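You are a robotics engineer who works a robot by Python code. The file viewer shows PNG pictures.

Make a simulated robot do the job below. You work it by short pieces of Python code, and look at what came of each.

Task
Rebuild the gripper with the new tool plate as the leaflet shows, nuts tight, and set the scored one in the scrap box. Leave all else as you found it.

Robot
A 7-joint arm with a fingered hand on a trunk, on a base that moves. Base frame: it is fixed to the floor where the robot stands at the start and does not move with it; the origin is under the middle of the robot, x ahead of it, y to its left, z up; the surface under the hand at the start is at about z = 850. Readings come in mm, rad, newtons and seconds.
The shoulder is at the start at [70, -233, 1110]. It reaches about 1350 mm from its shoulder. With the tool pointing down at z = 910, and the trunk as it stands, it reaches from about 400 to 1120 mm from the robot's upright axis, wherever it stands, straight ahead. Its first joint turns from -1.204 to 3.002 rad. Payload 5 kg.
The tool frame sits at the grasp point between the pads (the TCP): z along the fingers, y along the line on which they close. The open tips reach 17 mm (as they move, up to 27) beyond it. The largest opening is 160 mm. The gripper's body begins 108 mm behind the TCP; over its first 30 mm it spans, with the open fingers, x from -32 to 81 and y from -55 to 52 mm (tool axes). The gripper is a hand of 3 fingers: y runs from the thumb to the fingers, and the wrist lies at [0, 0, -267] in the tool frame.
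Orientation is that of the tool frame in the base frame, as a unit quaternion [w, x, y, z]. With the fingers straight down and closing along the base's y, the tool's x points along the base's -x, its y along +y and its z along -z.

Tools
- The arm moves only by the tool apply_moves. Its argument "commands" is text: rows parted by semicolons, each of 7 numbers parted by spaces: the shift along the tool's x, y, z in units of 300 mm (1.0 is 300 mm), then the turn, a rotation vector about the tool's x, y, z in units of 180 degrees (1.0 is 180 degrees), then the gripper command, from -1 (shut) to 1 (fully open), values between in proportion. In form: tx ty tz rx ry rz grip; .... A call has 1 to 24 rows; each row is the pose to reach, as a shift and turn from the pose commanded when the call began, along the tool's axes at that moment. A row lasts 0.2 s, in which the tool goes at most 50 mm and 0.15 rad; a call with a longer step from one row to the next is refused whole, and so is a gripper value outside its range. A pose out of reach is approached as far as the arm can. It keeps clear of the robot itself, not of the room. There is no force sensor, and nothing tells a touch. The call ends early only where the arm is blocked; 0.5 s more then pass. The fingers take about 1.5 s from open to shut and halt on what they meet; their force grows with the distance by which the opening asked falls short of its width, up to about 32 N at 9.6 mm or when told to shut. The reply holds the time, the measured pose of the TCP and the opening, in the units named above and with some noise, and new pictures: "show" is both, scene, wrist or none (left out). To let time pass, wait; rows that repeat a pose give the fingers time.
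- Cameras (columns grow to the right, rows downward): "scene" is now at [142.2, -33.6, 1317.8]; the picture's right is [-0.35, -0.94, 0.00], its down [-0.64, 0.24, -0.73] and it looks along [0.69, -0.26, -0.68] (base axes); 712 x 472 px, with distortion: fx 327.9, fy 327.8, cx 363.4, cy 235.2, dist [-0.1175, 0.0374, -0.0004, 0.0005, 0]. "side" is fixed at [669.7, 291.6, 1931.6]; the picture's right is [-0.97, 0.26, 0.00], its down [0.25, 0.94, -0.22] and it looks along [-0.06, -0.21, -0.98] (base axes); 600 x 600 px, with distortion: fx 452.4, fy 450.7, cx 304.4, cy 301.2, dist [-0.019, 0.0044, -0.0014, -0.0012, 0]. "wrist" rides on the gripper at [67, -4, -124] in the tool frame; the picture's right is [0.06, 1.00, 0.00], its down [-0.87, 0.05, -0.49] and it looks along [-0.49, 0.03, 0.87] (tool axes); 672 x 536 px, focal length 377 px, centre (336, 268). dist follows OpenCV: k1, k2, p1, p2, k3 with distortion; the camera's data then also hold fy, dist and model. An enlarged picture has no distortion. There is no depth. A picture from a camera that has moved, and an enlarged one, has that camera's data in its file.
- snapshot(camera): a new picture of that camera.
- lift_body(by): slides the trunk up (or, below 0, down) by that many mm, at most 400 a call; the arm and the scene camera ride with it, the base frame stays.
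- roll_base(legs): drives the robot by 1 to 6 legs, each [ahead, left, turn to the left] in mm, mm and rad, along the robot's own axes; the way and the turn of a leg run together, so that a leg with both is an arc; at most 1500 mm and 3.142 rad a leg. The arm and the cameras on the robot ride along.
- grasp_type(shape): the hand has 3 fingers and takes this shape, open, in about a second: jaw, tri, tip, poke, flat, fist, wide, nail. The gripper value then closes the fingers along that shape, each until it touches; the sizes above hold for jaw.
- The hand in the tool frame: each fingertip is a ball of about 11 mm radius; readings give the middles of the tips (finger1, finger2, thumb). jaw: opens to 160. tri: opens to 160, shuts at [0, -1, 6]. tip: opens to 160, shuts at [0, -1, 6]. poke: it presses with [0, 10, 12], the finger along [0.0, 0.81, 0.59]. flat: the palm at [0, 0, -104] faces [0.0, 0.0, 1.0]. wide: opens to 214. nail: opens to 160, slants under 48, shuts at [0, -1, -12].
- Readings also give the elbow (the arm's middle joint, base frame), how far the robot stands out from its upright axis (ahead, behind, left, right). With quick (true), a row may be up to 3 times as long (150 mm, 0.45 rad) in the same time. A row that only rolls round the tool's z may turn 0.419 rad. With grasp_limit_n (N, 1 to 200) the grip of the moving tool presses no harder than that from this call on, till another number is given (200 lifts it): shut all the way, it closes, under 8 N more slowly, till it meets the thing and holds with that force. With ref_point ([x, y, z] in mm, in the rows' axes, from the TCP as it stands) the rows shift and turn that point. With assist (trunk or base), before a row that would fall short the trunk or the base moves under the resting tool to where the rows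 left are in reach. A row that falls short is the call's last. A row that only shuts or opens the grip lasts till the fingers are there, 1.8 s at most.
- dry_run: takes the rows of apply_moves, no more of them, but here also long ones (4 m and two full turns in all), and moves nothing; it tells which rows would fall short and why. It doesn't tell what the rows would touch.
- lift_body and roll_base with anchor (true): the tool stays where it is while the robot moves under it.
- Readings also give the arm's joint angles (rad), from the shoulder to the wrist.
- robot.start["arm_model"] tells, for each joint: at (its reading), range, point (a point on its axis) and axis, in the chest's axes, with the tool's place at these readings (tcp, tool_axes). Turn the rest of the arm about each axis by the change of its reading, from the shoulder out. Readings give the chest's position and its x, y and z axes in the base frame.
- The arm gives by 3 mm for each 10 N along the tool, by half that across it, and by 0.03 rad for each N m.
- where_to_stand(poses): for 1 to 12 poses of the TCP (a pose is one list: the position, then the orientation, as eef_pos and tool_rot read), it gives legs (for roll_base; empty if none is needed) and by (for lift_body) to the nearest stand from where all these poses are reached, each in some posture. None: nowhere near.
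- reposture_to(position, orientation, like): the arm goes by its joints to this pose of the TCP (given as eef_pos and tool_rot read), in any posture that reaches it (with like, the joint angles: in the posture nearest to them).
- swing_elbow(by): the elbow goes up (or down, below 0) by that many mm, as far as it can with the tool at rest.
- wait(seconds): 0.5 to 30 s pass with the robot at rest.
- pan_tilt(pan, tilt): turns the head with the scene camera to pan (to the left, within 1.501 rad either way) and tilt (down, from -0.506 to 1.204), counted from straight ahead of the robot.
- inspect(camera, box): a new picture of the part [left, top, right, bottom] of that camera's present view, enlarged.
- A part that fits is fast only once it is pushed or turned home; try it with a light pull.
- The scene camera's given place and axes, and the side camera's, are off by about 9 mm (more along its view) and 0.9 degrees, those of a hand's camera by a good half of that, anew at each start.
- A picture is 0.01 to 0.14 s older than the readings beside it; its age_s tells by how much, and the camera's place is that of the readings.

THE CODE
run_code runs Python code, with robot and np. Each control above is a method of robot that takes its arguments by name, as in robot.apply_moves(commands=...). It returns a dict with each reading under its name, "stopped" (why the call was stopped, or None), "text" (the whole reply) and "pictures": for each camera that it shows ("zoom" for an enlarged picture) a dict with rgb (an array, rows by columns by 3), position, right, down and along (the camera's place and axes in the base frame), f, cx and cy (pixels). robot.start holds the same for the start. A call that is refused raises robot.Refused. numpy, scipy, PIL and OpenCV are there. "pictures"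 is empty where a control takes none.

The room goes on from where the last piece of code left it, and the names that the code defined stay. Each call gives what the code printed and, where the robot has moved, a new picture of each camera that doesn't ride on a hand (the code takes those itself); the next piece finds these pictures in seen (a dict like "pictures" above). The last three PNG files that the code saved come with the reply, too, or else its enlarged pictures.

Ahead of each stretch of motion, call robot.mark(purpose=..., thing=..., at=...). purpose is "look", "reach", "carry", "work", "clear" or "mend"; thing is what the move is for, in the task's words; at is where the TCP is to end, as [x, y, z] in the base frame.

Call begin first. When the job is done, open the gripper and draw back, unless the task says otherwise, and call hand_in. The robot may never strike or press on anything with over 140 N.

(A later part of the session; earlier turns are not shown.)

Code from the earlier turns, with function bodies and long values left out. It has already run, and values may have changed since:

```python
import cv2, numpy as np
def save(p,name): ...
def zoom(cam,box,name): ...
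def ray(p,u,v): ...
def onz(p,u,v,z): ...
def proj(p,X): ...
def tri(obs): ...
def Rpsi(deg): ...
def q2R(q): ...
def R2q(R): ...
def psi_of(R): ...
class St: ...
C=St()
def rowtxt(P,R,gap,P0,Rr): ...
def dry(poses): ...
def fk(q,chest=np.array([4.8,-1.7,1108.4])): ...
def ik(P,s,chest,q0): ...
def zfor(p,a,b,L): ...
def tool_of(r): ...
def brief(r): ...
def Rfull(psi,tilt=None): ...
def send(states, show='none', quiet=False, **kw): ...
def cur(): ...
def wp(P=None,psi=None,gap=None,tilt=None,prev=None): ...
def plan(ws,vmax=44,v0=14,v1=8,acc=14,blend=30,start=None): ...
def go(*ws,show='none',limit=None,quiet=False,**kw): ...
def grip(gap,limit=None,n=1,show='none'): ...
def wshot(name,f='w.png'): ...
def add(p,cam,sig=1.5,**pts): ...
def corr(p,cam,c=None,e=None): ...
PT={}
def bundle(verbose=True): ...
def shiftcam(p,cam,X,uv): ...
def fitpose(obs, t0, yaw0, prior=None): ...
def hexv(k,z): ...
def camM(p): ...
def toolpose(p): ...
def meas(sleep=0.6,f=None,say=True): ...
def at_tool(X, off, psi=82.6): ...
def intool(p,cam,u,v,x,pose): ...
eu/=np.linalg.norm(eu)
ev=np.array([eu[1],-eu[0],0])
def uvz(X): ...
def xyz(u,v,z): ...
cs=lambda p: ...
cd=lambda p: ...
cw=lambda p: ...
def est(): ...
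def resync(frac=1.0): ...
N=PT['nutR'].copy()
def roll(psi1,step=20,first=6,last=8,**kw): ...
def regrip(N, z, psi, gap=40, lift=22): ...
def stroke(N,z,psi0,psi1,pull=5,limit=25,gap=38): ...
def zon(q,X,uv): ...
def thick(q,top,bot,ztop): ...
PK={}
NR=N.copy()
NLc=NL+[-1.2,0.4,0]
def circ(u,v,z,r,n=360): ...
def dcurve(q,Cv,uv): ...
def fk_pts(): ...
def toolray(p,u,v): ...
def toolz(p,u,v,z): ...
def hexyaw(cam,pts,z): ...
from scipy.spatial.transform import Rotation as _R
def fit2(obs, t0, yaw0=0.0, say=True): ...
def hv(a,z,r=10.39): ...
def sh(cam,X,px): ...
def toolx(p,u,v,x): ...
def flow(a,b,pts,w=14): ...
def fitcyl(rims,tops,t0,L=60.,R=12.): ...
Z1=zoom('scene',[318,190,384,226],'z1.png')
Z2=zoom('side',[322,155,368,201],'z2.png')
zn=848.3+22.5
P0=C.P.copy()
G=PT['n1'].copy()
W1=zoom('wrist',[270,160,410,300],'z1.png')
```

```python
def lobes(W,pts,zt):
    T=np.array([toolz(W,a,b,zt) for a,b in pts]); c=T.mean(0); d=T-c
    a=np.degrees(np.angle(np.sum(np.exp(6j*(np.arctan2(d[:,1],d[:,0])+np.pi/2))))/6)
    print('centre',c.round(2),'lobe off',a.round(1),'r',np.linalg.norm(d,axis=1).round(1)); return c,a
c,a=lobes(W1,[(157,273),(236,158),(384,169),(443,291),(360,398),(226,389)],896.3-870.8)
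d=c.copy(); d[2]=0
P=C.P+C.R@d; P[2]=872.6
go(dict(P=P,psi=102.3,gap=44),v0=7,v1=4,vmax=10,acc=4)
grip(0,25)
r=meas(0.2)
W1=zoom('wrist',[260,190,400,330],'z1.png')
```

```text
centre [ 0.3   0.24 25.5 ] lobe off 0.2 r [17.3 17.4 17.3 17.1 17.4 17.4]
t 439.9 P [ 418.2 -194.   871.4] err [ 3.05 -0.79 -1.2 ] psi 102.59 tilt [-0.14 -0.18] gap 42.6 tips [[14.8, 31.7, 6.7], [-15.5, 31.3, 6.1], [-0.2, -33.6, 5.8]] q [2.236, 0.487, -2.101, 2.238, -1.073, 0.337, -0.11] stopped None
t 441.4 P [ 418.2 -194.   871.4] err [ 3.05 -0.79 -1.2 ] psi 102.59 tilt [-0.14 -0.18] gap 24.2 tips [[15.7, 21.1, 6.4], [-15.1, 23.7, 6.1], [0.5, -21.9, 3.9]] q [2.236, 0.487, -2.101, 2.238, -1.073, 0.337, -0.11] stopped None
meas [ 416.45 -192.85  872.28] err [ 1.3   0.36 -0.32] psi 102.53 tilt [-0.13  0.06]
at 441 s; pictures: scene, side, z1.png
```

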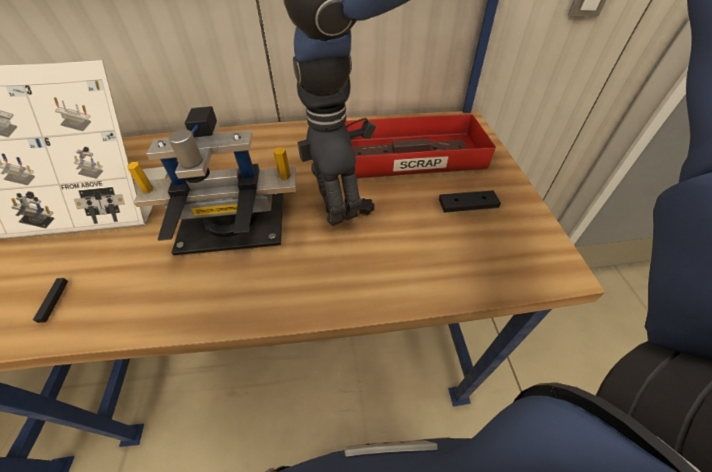

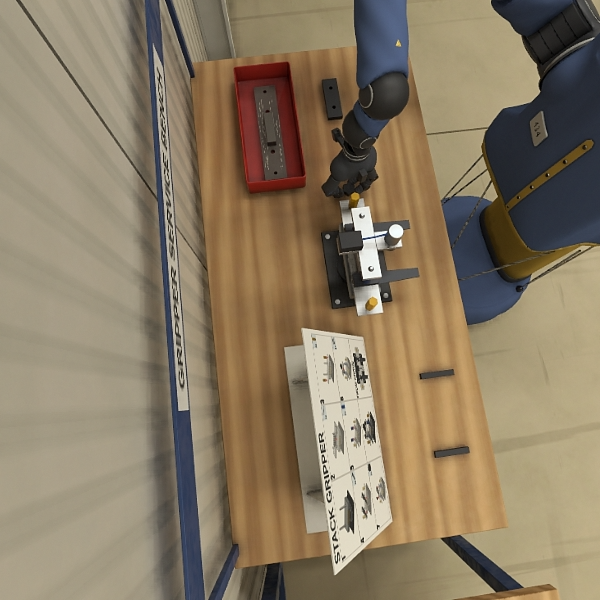

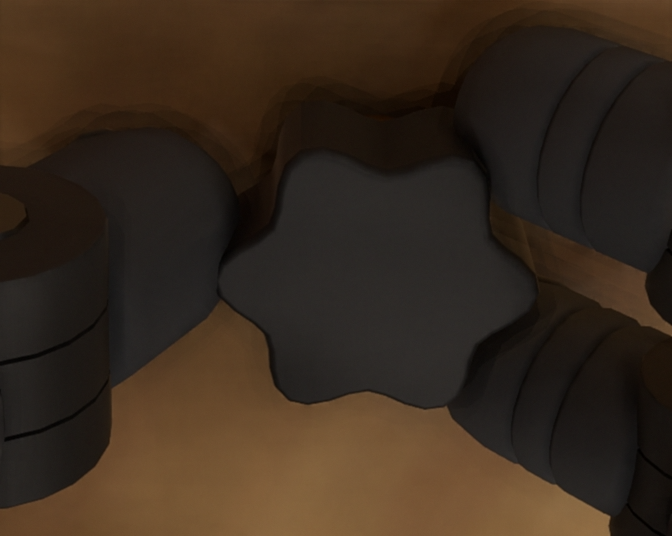

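```python
c,a=lobes(W1,[(218,279),(303,150),(471,158),(539,291),(443,408),(291,402)],872-870.8)
robot.mark(purpose="carry",thing="star nut",at=list(PT['studR']+[0,0,20]))
off=np.array([c[0],c[1],0])
Gs=at_tool(PT['studR'],off,262.0); print(uvz(Gs))
P0=C.P.copy()
go(dict(P=P0+[0,0,110],psi=102.3),dict(P=xyz(-195,-8,1075),psi=140),dict(P=xyz(-110,-3,1098),psi=215),dict(P=np.r_[Gs[:2],1092],psi=258),dict(P=np.r_[Gs[:2],1068],psi=262),v0=6,v1=4,acc=8,vmax=32,blend=10)
r=meas(0.5)
W1=zoom('wrist',[260,170,400,330],'z1.png')
S1=zoom('scene',[205,100,265,160],'z2.png')
D1=zoom('side',[342,190,387,235],'z3.png')
print(proj(cd(D1),PT['studR']),proj(cs(S1),PT['studR']),proj(cw(W1),PT['studR']))
```

```text
centre [-1.8   4.78  1.2 ] lobe off -0.8 r [16.9 17.4 17.6 17.2 17.4 17.7]
[ -58.1    -4.78 1038.12]
t 449.3 P [ 436.6  -51.2 1067.7] err [-0.35 -1.76 -0.3 ] psi -97.87 tilt [ 0.3  -0.35] gap 23.9 tips [[15.7, 21.1, 6.4], [-15.1, 23.7, 6.1], [0.5, -21.9, 3.9]] q [2.587, 0.208, -2.14, 1.981, -0.864, 0.777, -2.801] stopped None
meas [ 437.05  -50.81 1068.23] err [ 0.1  -1.37  0.23] psi -97.93 tilt [ 0.28 -0.5 ]
[268.89 325.47] [373.24 266.44] [367.34 208.04]
at 449 s; pictures: scene, side, z1.png, z2.png, z3.png
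```

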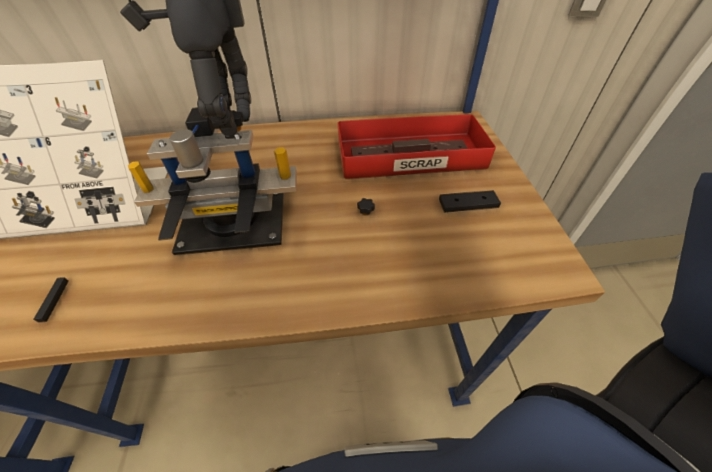

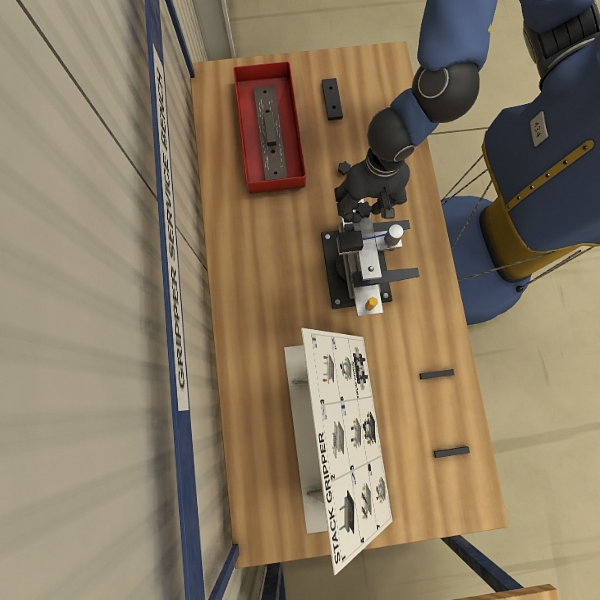

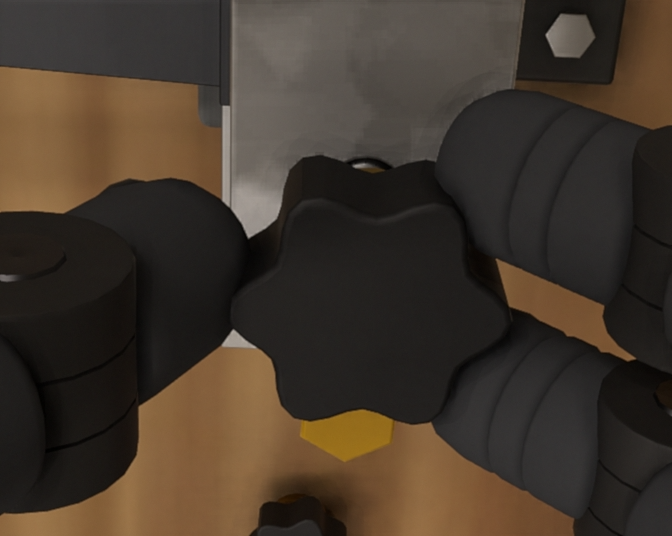

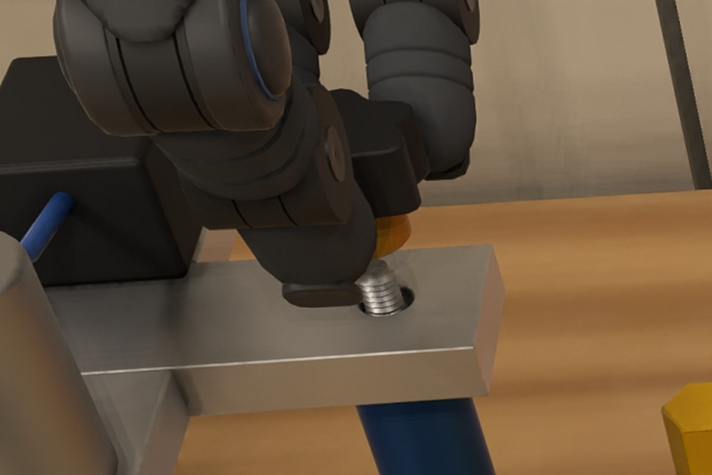

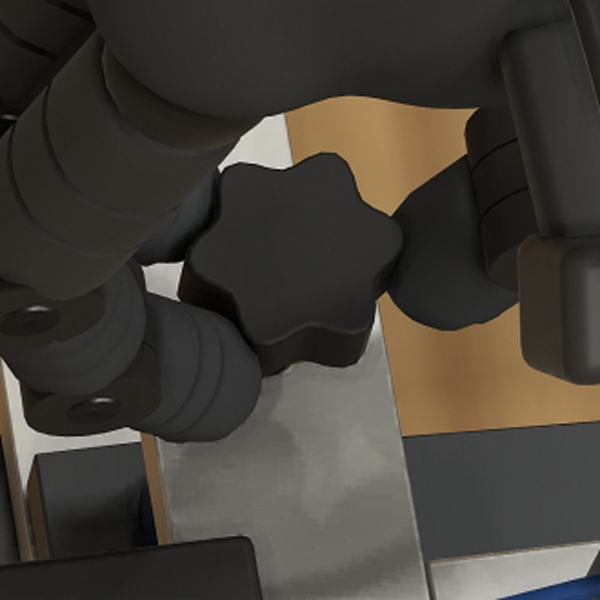

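```python
st=PT['studR']
cD=sh(cd(D1),st,proj(cd(D1),xyz(-59.29,-0.42,1038.1))); cW=cw(W1); cS=cs(S1)
print('bridge in wrist',[uvz(onz(cW,a,b,1030)).round(1) for a,b in [(231,100),(516,60),(368,158),(223,347)]])
print('bridge hole scene',uvz(onz(cS,384,301,1030)),'stud tip',uvz(onz(cS,375,268,1038.1)))
L=lambda a,z=22.5: hv(a,z,17.3)
obs=[(cW,L(a),p) for a,p in [(270,(231,313)),(330,(306,201)),(30,(451,207)),(90,(511,323)),(150,(426,423)),(210,(297,419))]]+[(cD,L(a),p) for a,p in [(270,(403,233)),(330,(364,331)),(30,(256,344)),(90,(187,260)),(150,(228,165)),(210,(334,153))]]
x,F=fit2(obs,[-60,0,1044])
x,F=fit2(obs[:6],[-60,0,1044]); x,F=fit2(obs[6:],[-60,0,1044])
print([uvz(onz(cS,a,b,1044)).round(1) for a,b in [(410,236),(398,251),(378,259)]])
```

```text
bridge in wrist [array([ -48. ,  -19.9, 1030. ]), array([ -40.1,   19.6, 1030. ]), array([ -55.7,   -0.1, 1030. ]), array([ -88.6,  -21. , 1030. ])]
bridge hole scene [ -59.83    0.06 1030.  ] stud tip [ -60.39   -0.64 1038.1 ]
pos [ -61.66   -0.3  1044.31] lean u,v [0.74 0.88] yaw 0.3 rms mm 0.26 max 0.57
pos [ -63.96   -0.66 1042.  ] lean u,v [2.82 2.2 ] yaw 0.7 rms mm 0.16 max 0.4
pos [ -68.87   -3.29 1028.87] lean u,v [2.83 0.19] yaw -0.1 rms mm 0.11 max 0.22
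[array([ -68.9,    0.7, 1044. ]), array([ -67.2,   -4.8, 1044. ]), array([ -63.5,   -7.4, 1044. ])]
at 449 s; pictures: none, as the robot has not moved
```

```python
P=C.P+1.1*eu+0.2*ev
go(dict(P=P+[0,0,-3],psi=262),dict(P=P+[0,0,-11.5],psi=262),v0=3,v1=2,vmax=3,acc=2,blend=2)
r=meas(0.4)
W2=zoom('wrist',[260,170,400,330],'z1.png')
print(flow(W1,W2,[(306,201),(451,207),(297,419),(426,423)],22))
S1=zoom('scene',[215,115,260,160],'z2.png')
```

```text
t 450.4 P [ 438.2  -50.  1059.1] err [ 0.92 -1.62  2.6 ] psi -98.03 tilt [-0.11 -0.4 ] gap 24.0 tips [[15.2, 20.7, 6.0], [-15.1, 23.7, 6.1], [0.5, -21.9, 3.9]] q [2.574, 0.199, -2.142, 1.986, -0.866, 0.761, -2.794] stopped None
meas [ 437.65  -51.86 1058.45] err [ 0.37 -3.49  1.95] psi -98.07 tilt [-0.17 -0.54]
[(-2, 4, 0.9), (-2, 6, 0.98), (-3, 3, 0.99), (2, 4, 0.97)]
at 450 s; pictures: scene, side, z1.png, z2.png
```

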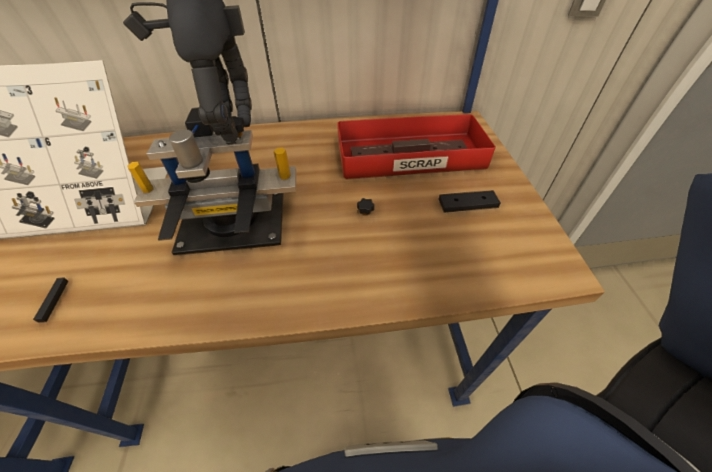

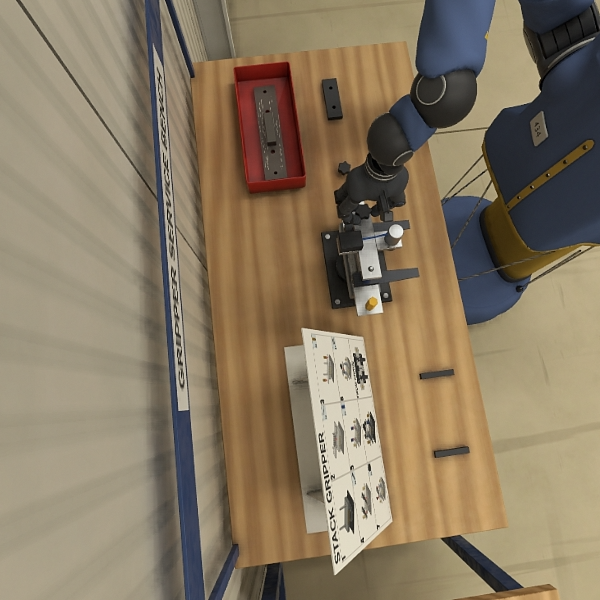

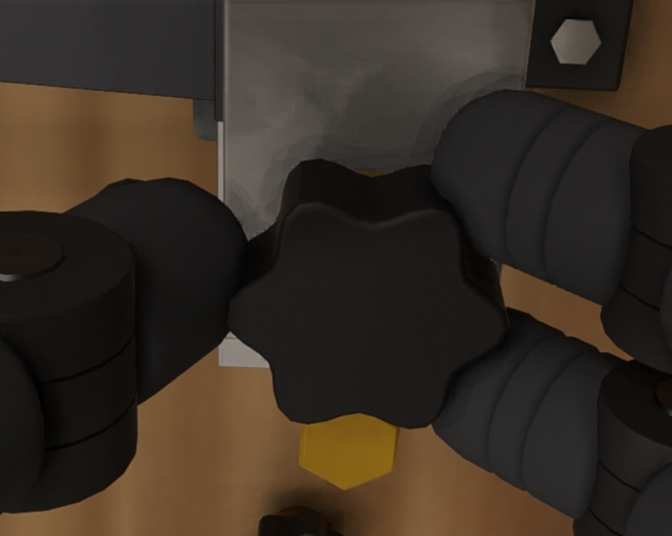

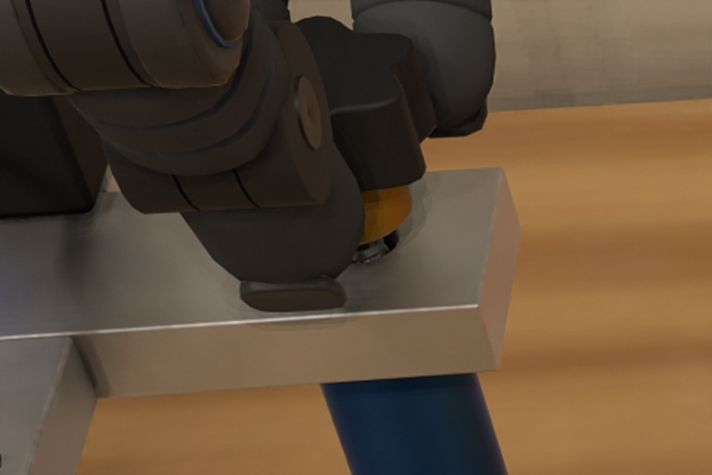

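```python
robot.mark(purpose="work",thing="star nut",at=list(PT['studR']+[0,0,19]))
def rollref(ref,deg,steps):
    a=np.cumsum(steps); a=a*deg/a[-1]
    rows=';'.join('0 0 0 0 0 %.5f -1'%(x/180) for x in a)
    r=robot.apply_moves(commands=rows,ref_point=list(ref))
    X=C.P+C.R@np.array(ref); psi=C.psi-deg; Rn=Rpsi(psi)
    return r,X-Rn@np.array(ref),psi,Rn
print(C.__dict__.keys() if hasattr(C,'__dict__') else dir(C))
ref=[-2.3,4.4,0]
try:
    r,Pn,psn,Rn=rollref(ref,240,[5,8,10,12,14,15,16,16,16,16,16,16,16,16,16,14,11,7])
    C.P=Pn; C.psi=psn; C.R=Rn; C.last=r
    print(r['text'][:330],Pn)
except robot.Refused as e:
    print('refused',e)
r=meas(0.4)
W2=zoom('wrist',[260,170,400,330],'z1.png')
print(flow(W1,W2,[(306,201),(451,207),(297,419),(426,423)],22))
S1=zoom('scene',[215,115,260,160],'z2.png')
```

```text
dict_keys(['P', 'R', 'gap', 'psi', 'last', 'tilt', 'pic', 'mP', 'mR'])
time: 454.4
eef_pos: [440.6, -56.5, 1058.2]
tool_rot: [0.0, -0.193, 0.981, 0.003]
finger_gap: 23.9
shape: jaw
fingertips: [[14.7, 19.7, 5.6], [-15.1, 23.7, 6.1], [0.5, -21.9, 3.9]]
joint angles: [2.353, 0.298, -1.864, 1.957, -1.229, 0.668, 1.278]
elbow: [297.8, -468.6, 1489.4]
joints allow a turn about the tool's z of: [1.745, - [ 440.84  -56.21 1056.5 ]
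meas [ 440.65  -56.8  1057.7 ] err [-0.19 -0.59  1.2 ] psi 22.29 tilt [0.37 0.09]
[(-8, 6, 0.83), (-8, 4, 0.91), (-4, 5, 0.98), (0, 3, 0.98)]
at 454 s; pictures: scene, side, z1.png, z2.png
```

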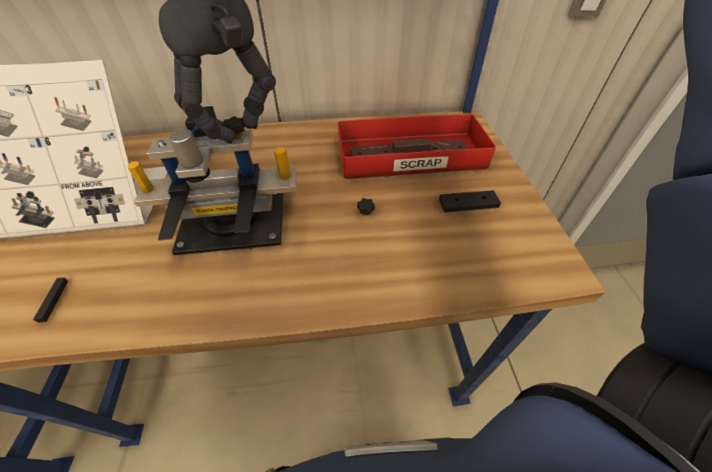

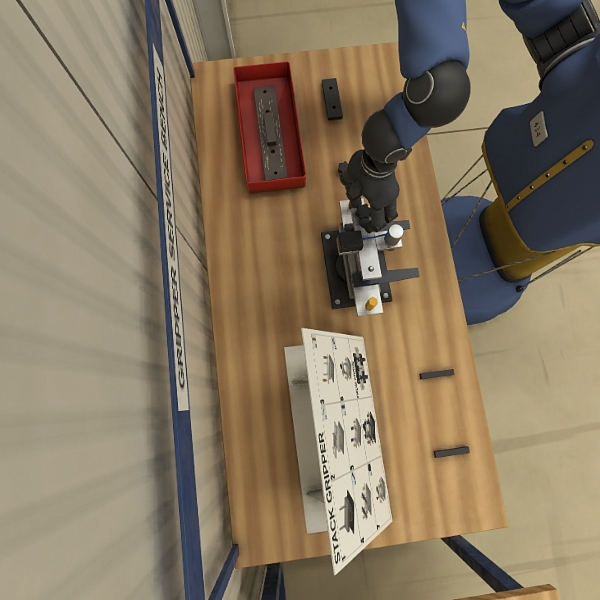

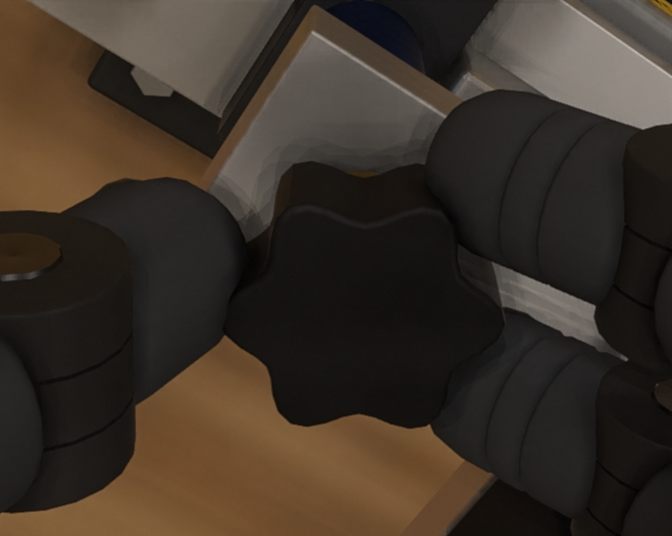

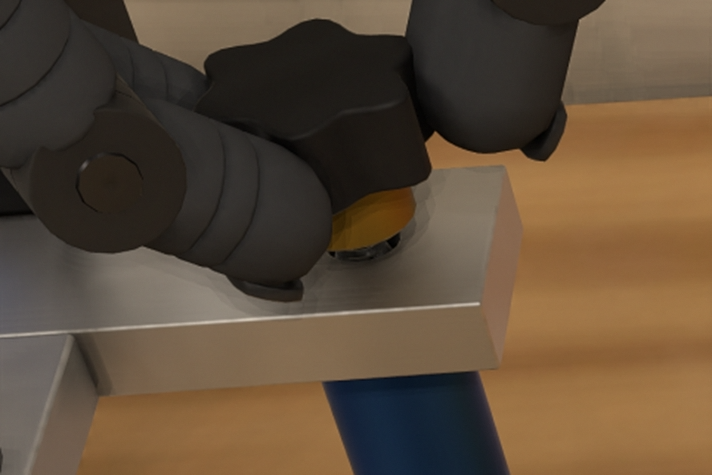

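```python
print(N,NR,NLc)
def nutz(tag='z2.png'):
    return zoom('scene',[215,115,260,160],tag)
stroke(NR,1058.2,262,-38,pull=-0.3,limit=25,gap=40)
W2=zoom('wrist',[260,170,400,330],'z1.png')
S1=nutz()
```

```text
[ 441.12  -51.38 1052.32] [ 441.12  -51.38 1052.32] [ 454.73   67.23 1052.75]
t 464.3 z at grip 1057.1 now 1057.9 err [-1.48  1.86  0.  ] psi -38.13 gap 23.1 [[15.2, 18.5, 5.9], [-14.8, 20.0, 7.0], [-0.2, -26.9, 5.5]] [[15.0, 14.4, 4.5], [-14.8, 20.0, 7.0], [0.0, -25.5, 3.5]] q7 2.335
at 464 s; pictures: scene, side, z1.png, z2.png
```

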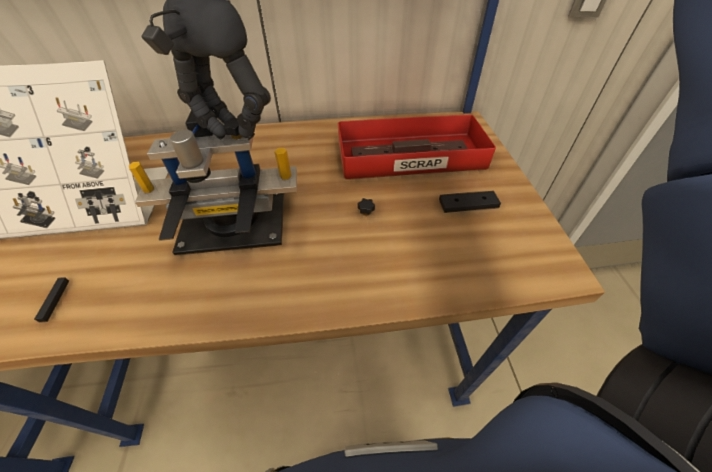

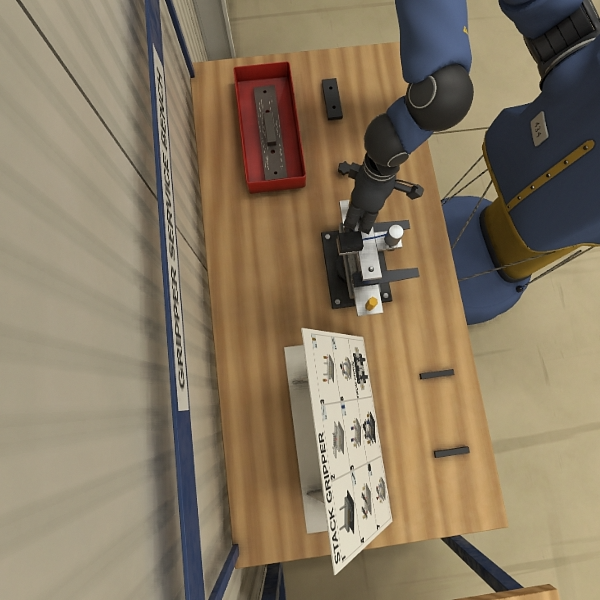

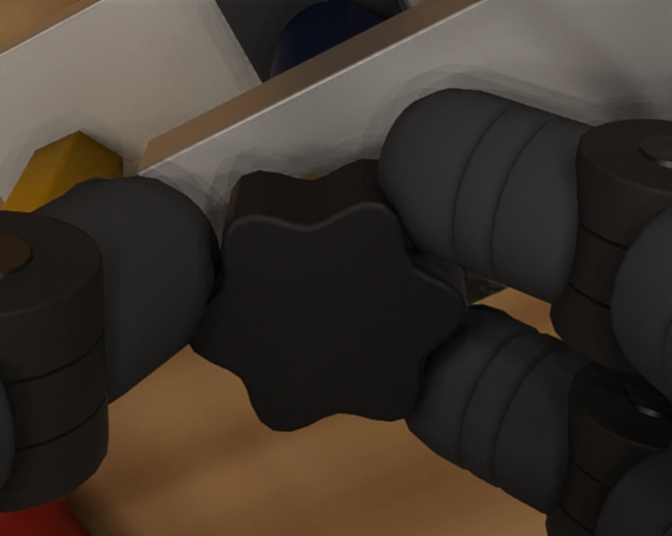

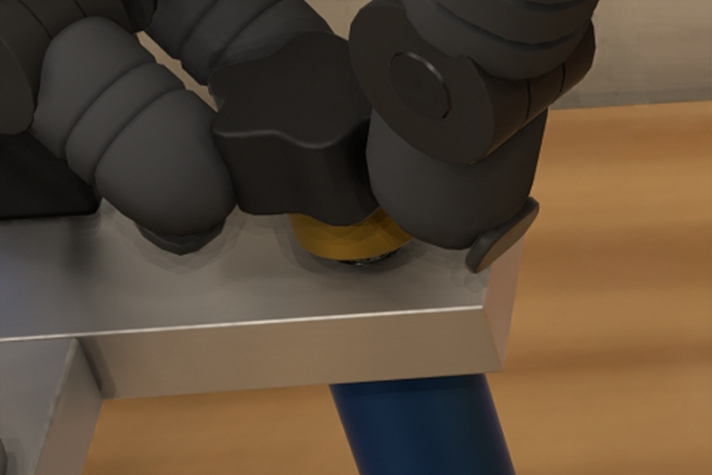

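```python
stroke(NR,1058.4,262,-38,pull=-0.3,limit=25,gap=40)
W2=zoom('wrist',[260,170,400,330],'z1.png')
S1=nutz()
```

```text
t 474.9 z at grip 1057.8 now 1058.1 err [-1.22  0.35  0.03] psi -37.83 gap 19.6 [[15.3, 18.7, 6.2], [-15.2, 21.1, 5.9], [-0.3, -24.2, 5.2]] [[15.1, 16.9, 6.4], [-15.2, 21.1, 5.9], [-0.3, -24.2, 5.2]] q7 2.323
at 475 s; pictures: scene, side, z1.png, z2.png
```

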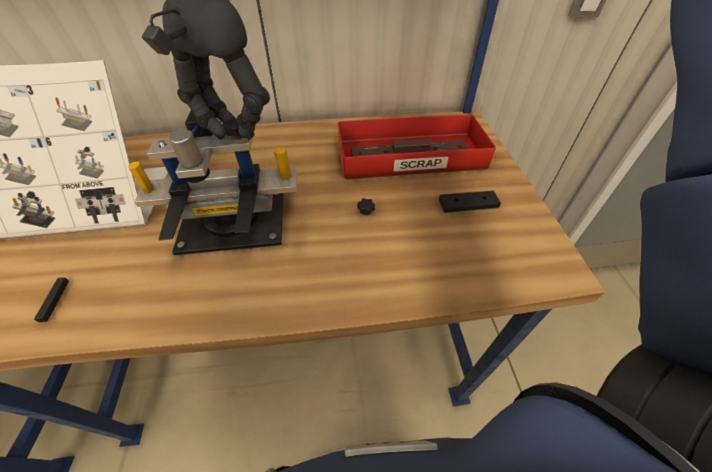

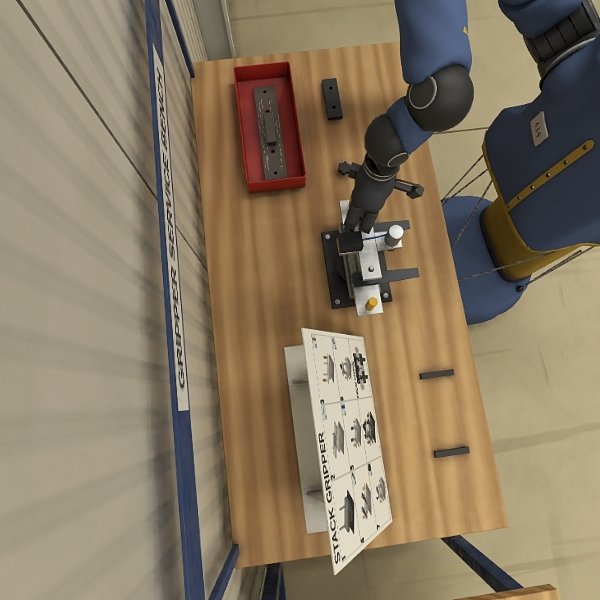

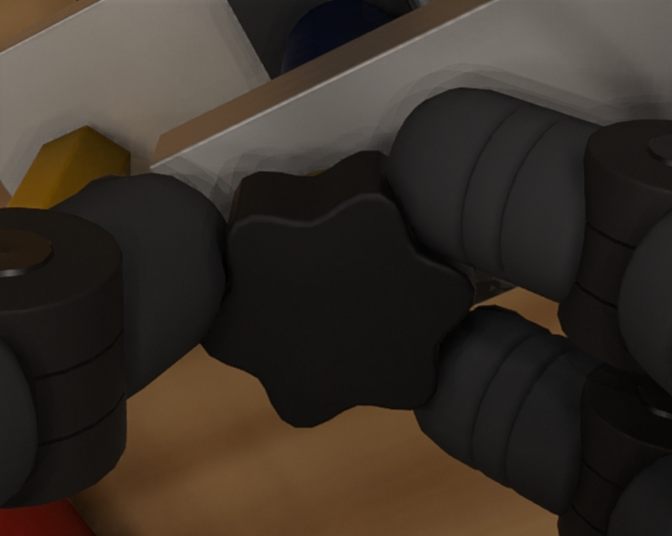

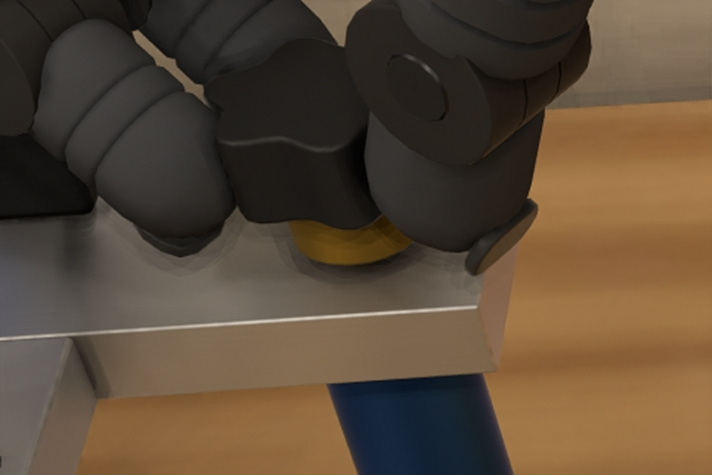

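```python
def collar(S,st,px,R=8.6):
    # height of the collar's lower rim from its lowest point in the scene picture
    zs=np.arange(1028,1037,0.05); a=np.radians(np.arange(180,360,3))
    y=[max(proj(cs(S),np.r_[st[:2],z]+R*np.cos(t)*eu+R*np.sin(t)*ev)[1] for t in a) for z in zs[::10]]
    return np.interp(-px,-np.array(y),zs[::10])
print(collar(S1,PT['studR'],265.5), proj(cs(S1),xyz(-80,-20,1030)))
stroke(NR,1056.2,265,23,pull=-0.3,limit=28,gap=40)
W2=zoom('wrist',[260,170,400,330],'z1.png')
S1=nutz()
```

```text
1031.7668755711081 [483.74 307.78]
t 484.4 z at grip 1054.4 now 1053.6 err [ 0.22 -1.94 -2.25] psi 22.90 gap 21.8 [[14.7, 19.7, 5.6], [-15.2, 22.4, 7.9], [-0.3, -24.2, 5.2]] [[15.0, 17.6, 5.8], [-15.3, 21.4, 5.8], [0.3, -23.1, 5.9]] q7 1.274
at 484 s; pictures: scene, side, z1.png, z2.png
```

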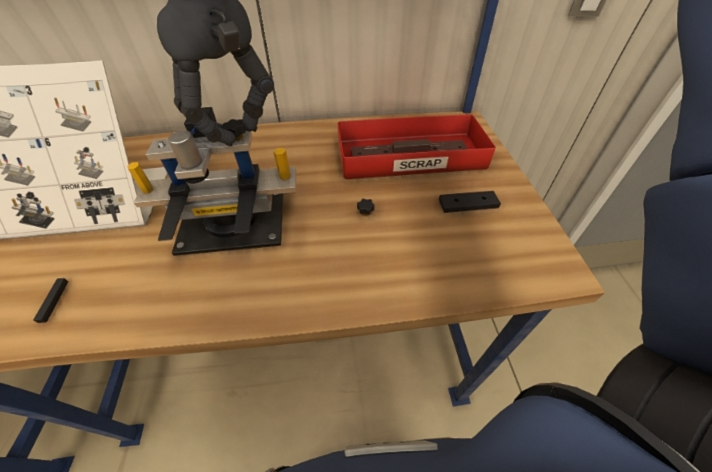

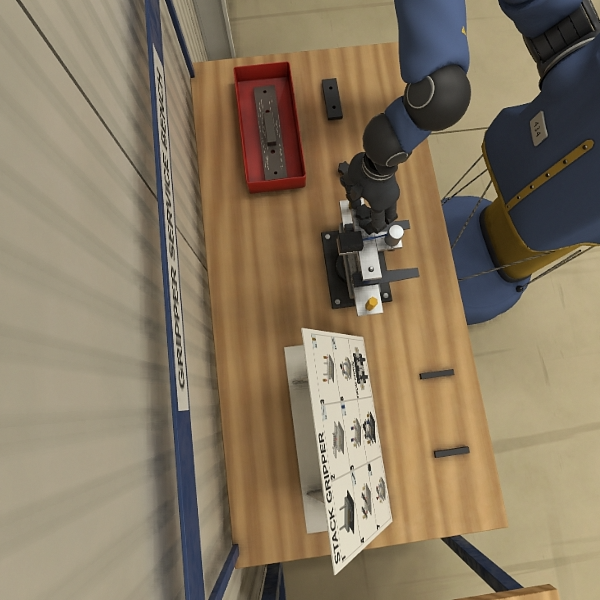

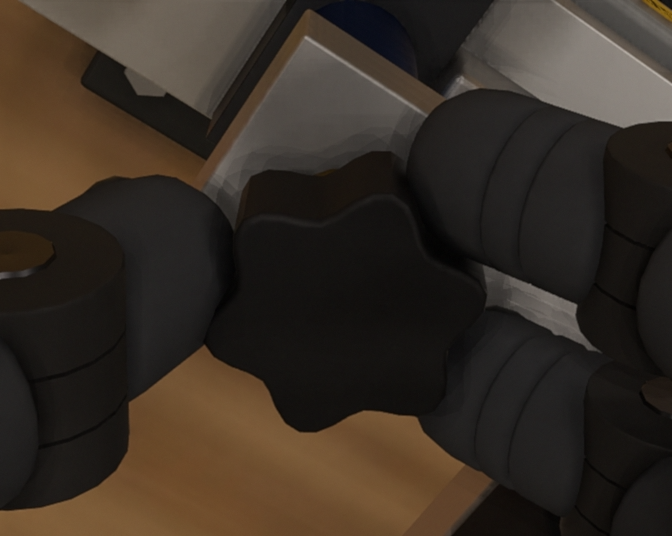

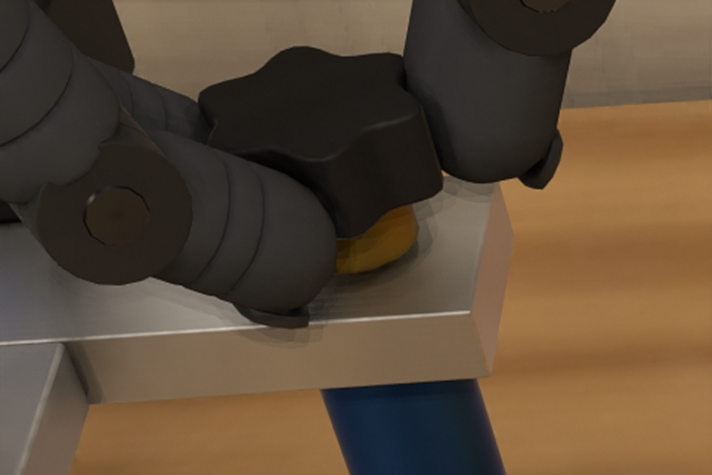

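```python
D5=zoom('side',[325,190,455,320],'z1.png')
S5=zoom('scene',[120,100,320,260],'z2.png')
print(collar(S1,PT['studR'],274), proj(cs(S1),xyz(-80,-20,1030)))
```

```text
1031.0248418594156 [477.49 312.12]
at 484 s; pictures: z1.png, z2.png
```

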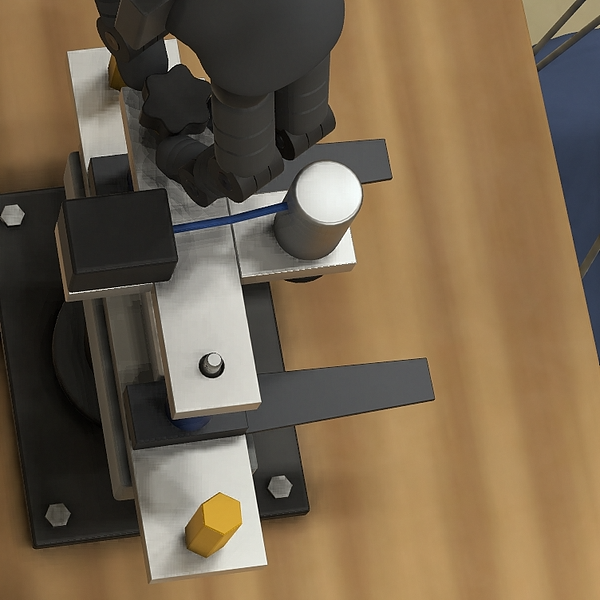

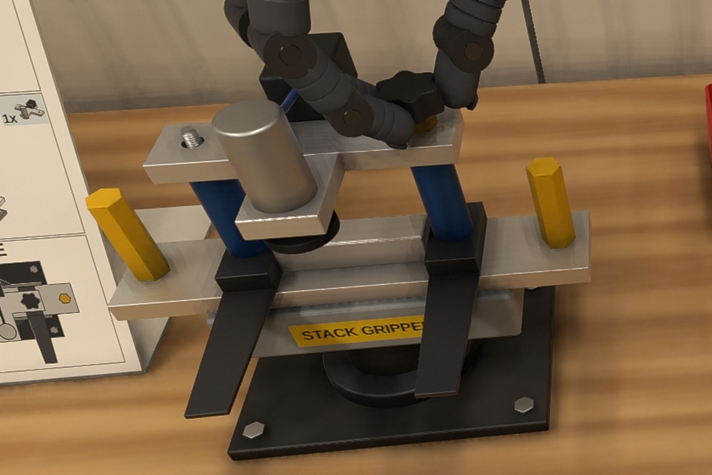

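```python
stroke(NR,1056.0,265,24,pull=-0.2,limit=28,gap=40)
W2=zoom('wrist',[260,170,400,330],'z1.png')
S1=nutz()
print(C.last['text'][:420])
```

```text
t 493.7 z at grip 1058.2 now 1055.4 err [-0.84 -1.   -0.39] psi 24.07 gap 25.0 [[14.5, 18.8, 5.6], [-15.5, 23.5, 5.4], [-0.5, -27.5, 4.7]] [[15.2, 15.9, 4.4], [-15.3, 19.9, 5.7], [0.3, -24.8, 3.4]] q7 1.253
time: 493.7
eef_pos: [440.1, -52.5, 1055.6]
tool_rot: [0.001, -0.209, 0.978, -0.001]
finger_gap: 25.0
shape: jaw
fingertips: [[15.2, 15.9, 4.4], [-15.3, 19.9, 5.7], [0.3, -24.8, 3.4]]
joint angles: [2.349, 0.288, -1.864, 1.957, -1.227, 0.663, 1.253]
elbow: [301.5, -465.1, 1488.5]
joints allow a turn about the tool's z of: [1.745, -4.538]
trunk travel left (down, up): [-500.0, 440.0]
robot x, y, heading: [-162.1, -109
at 494 s; pictures: scene, side, z1.png, z2.png
```

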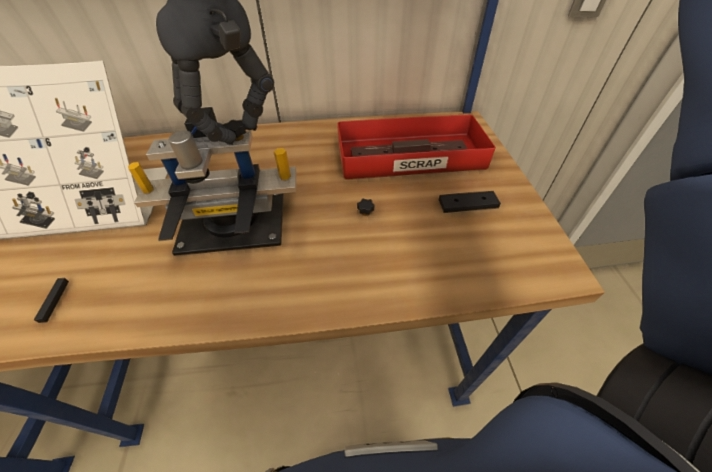

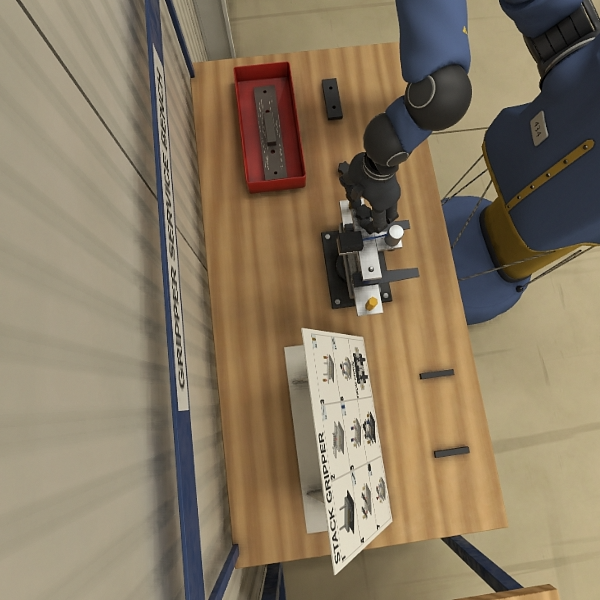

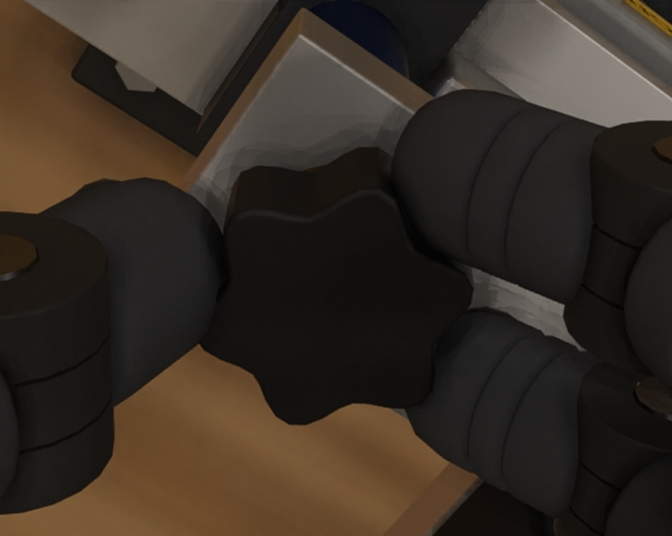

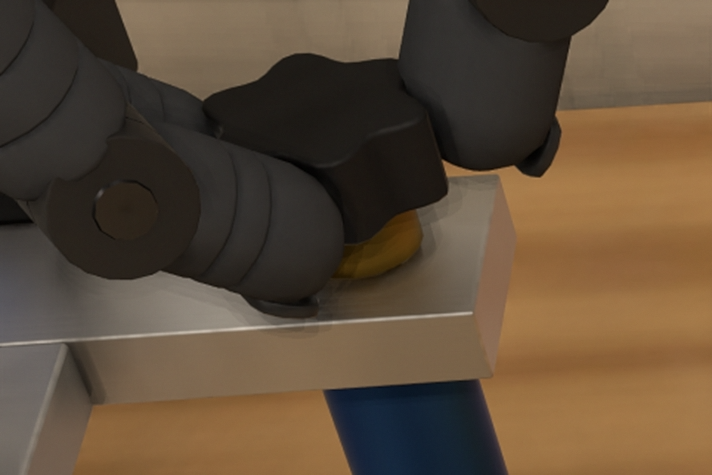

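```python
def perr(r=None):
    r=r or C.last
    w,x,y,z=r['tool_rot']; Rm=_R.from_quat([x,y,z,w]).as_matrix()
    return (psi_of(Rm)-C.psi+180)%360-180
stroke(NR,1054.6,265,165,pull=-0.1,limit=200,gap=40)
print(perr())
log=[]
while perr()<0.9 and C.psi>40:
    send([wp(psi=C.psi-6),wp(psi=C.psi-14),wp(psi=C.psi-20)],quiet=True)
    print(C.psi,round(perr(),2),C.last['finger_gap'],C.last['fingertips'],C.last['joint angles'][6])
    if C.psi<106: break
W2=zoom('wrist',[260,170,400,330],'z1.png')
S1=nutz()
```

```text
t 501.5 z at grip 1053.4 now 1052.0 err [ 2.01 -1.83 -2.46] psi 165.13 gap 22.3 [[14.6, 17.1, 7.2], [-14.9, 21.4, 6.7], [-0.4, -28.0, 4.8]] [[15.4, 14.5, 5.6], [-14.6, 19.8, 6.3], [-0.2, -23.7, 4.0]] q7 -1.154
0.18140877509645748
145.0 -0.02 22.3 [[15.4, 14.5, 5.6], [-14.6, 19.8, 6.3], [0.9, -24.6, 4.1]] -0.817
125.0 -0.18 22.3 [[15.4, 14.5, 5.6], [-14.6, 19.8, 6.3], [0.9, -24.6, 4.1]] -0.482
105.0 0.28 22.3 [[15.4, 14.5, 5.6], [-14.6, 19.8, 6.3], [0.9, -24.6, 4.1]] -0.145
at 504 s; pictures: scene, side, z1.png, z2.png
```

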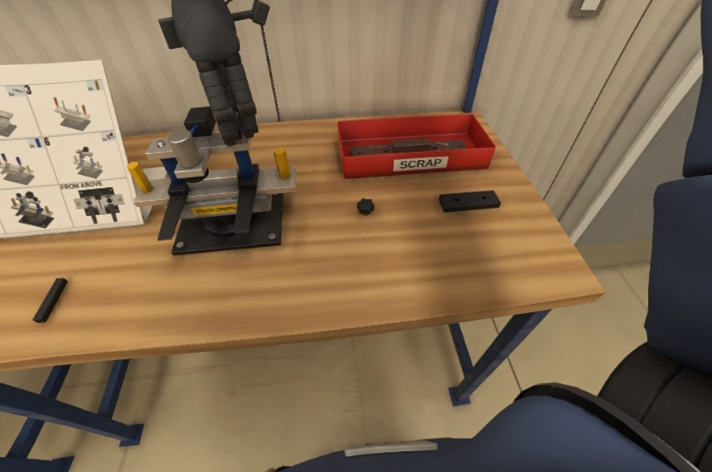

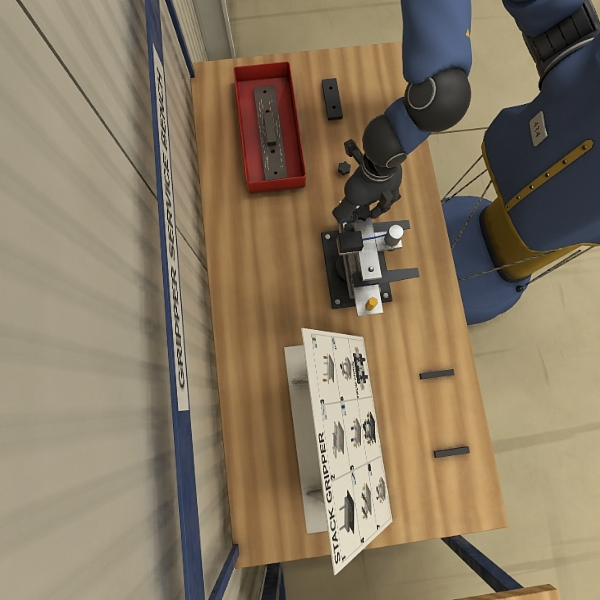

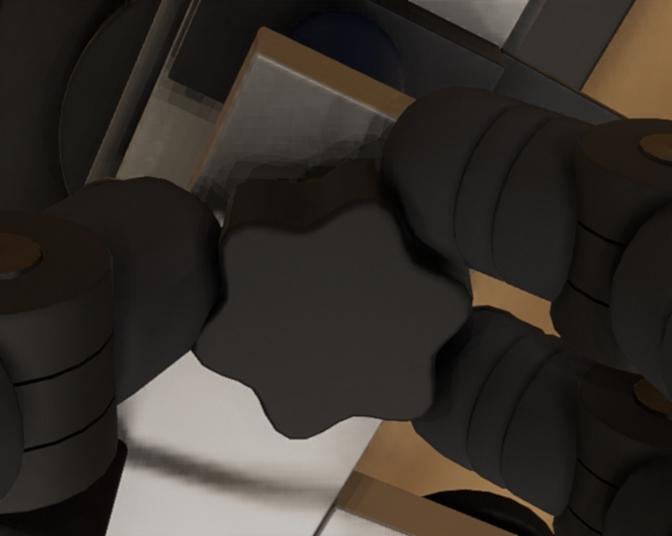

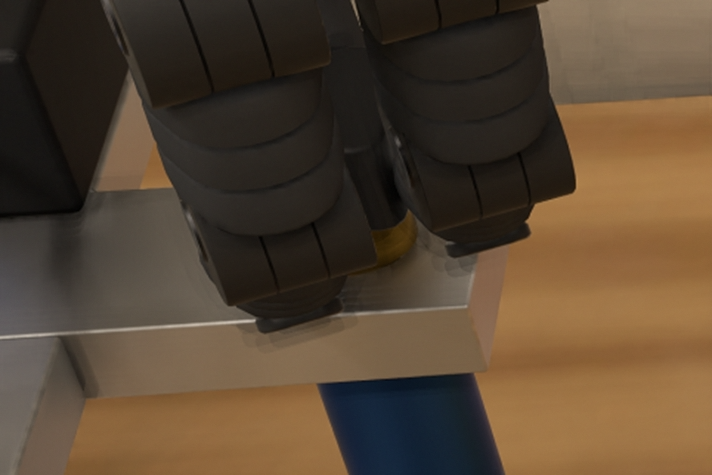

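```python
while perr()<0.9 and C.psi>40:
    send([wp(psi=C.psi-6),wp(psi=C.psi-14),wp(psi=C.psi-20)],quiet=True)
    print(C.psi,round(perr(),2),C.last['finger_gap'],C.last['fingertips'],C.last['joint angles'][6],C.last['eef_pos'])
W2=zoom('wrist',[260,170,400,330],'z1.png')
S1=nutz()
```

```text
85.0 0.13 22.3 [[15.4, 14.5, 5.6], [-14.6, 19.8, 6.3], [0.9, -24.6, 4.1]] 0.197 [440.5, -53.7, 1053.3]
65.0 0.25 22.2 [[15.4, 14.5, 5.6], [-14.6, 19.8, 6.3], [0.9, -24.6, 4.1]] 0.534 [439.1, -54.3, 1053.1]
45.0 0.54 22.2 [[15.0, 13.6, 5.4], [-14.6, 19.8, 6.3], [0.9, -24.6, 4.1]] 0.887 [438.9, -54.1, 1052.5]
25.0 0.65 21.9 [[15.0, 13.6, 5.4], [-14.6, 19.8, 6.3], [0.9, -24.6, 4.1]] 1.232 [437.9, -53.0, 1053.6]
at 508 s; pictures: scene, side, z1.png, z2.png
```

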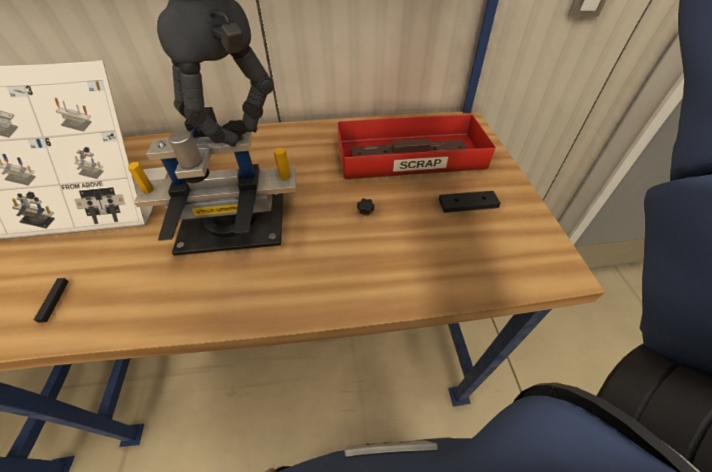

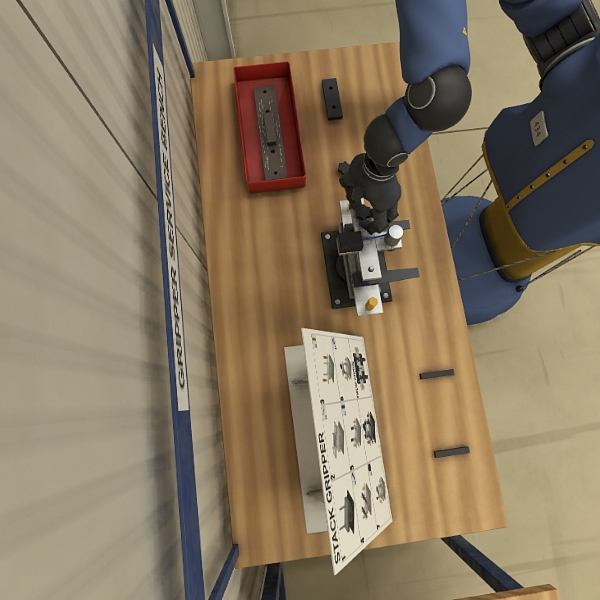

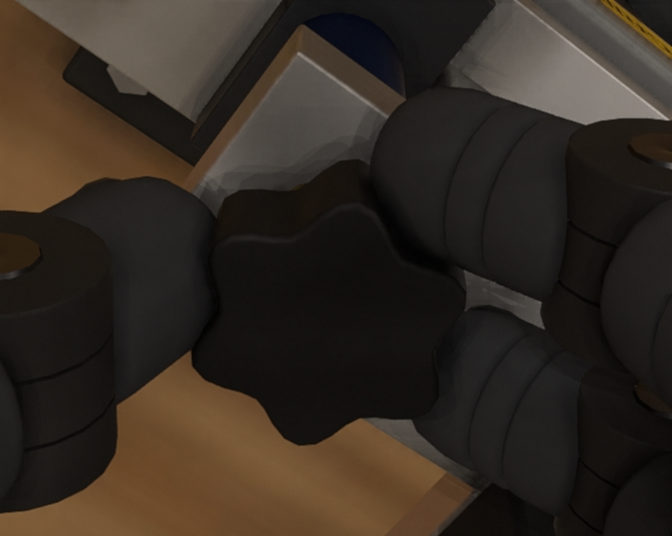

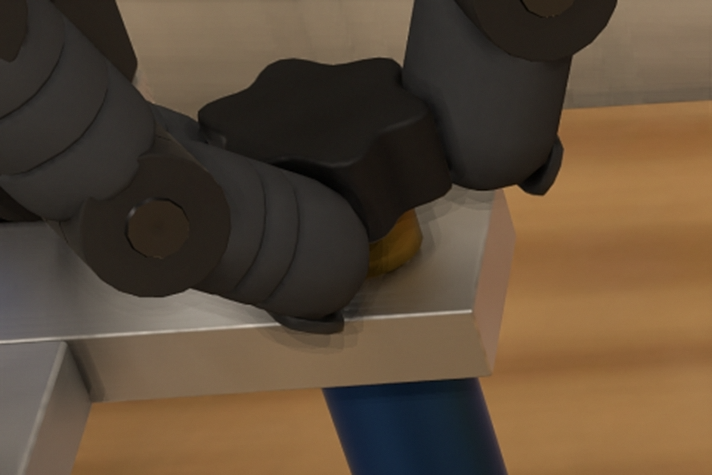

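```python
stroke(NR,1055.2,160,135,pull=0,limit=200,gap=40)
print(round(perr(),2))
pics=[zoom('wrist',[260,170,400,330],'z1.png')]
for k in range(2):
    if perr()>1.1: break
    send([wp(psi=C.psi-5),wp(psi=C.psi-10)],quiet=True)
    print(C.psi,round(perr(),2),C.last['finger_gap'],C.last['fingertips'],C.last['joint angles'][6],C.last['eef_pos'])
    pics.append(zoom('wrist',[260,170,400,330],'z%d.png'%(k+2)))
```

```text
t 514.0 z at grip 1055.3 now 1054.8 err [ 0.17 -0.87 -0.44] psi 135.93 gap 24.8 [[15.3, 21.2, 5.7], [-14.6, 19.8, 6.3], [0.9, -24.6, 4.1]] [[15.5, 16.6, 4.6], [-14.9, 20.9, 6.4], [0.0, -23.0, 3.9]] q7 -0.637
0.84
125.0 1.25 24.9 [[15.5, 16.6, 4.6], [-14.9, 20.9, 6.4], [-0.7, -22.9, 3.7]] -0.478 [441.3, -51.9, 1054.5]
at 515 s; pictures: scene, side, z1.png, z2.png
```

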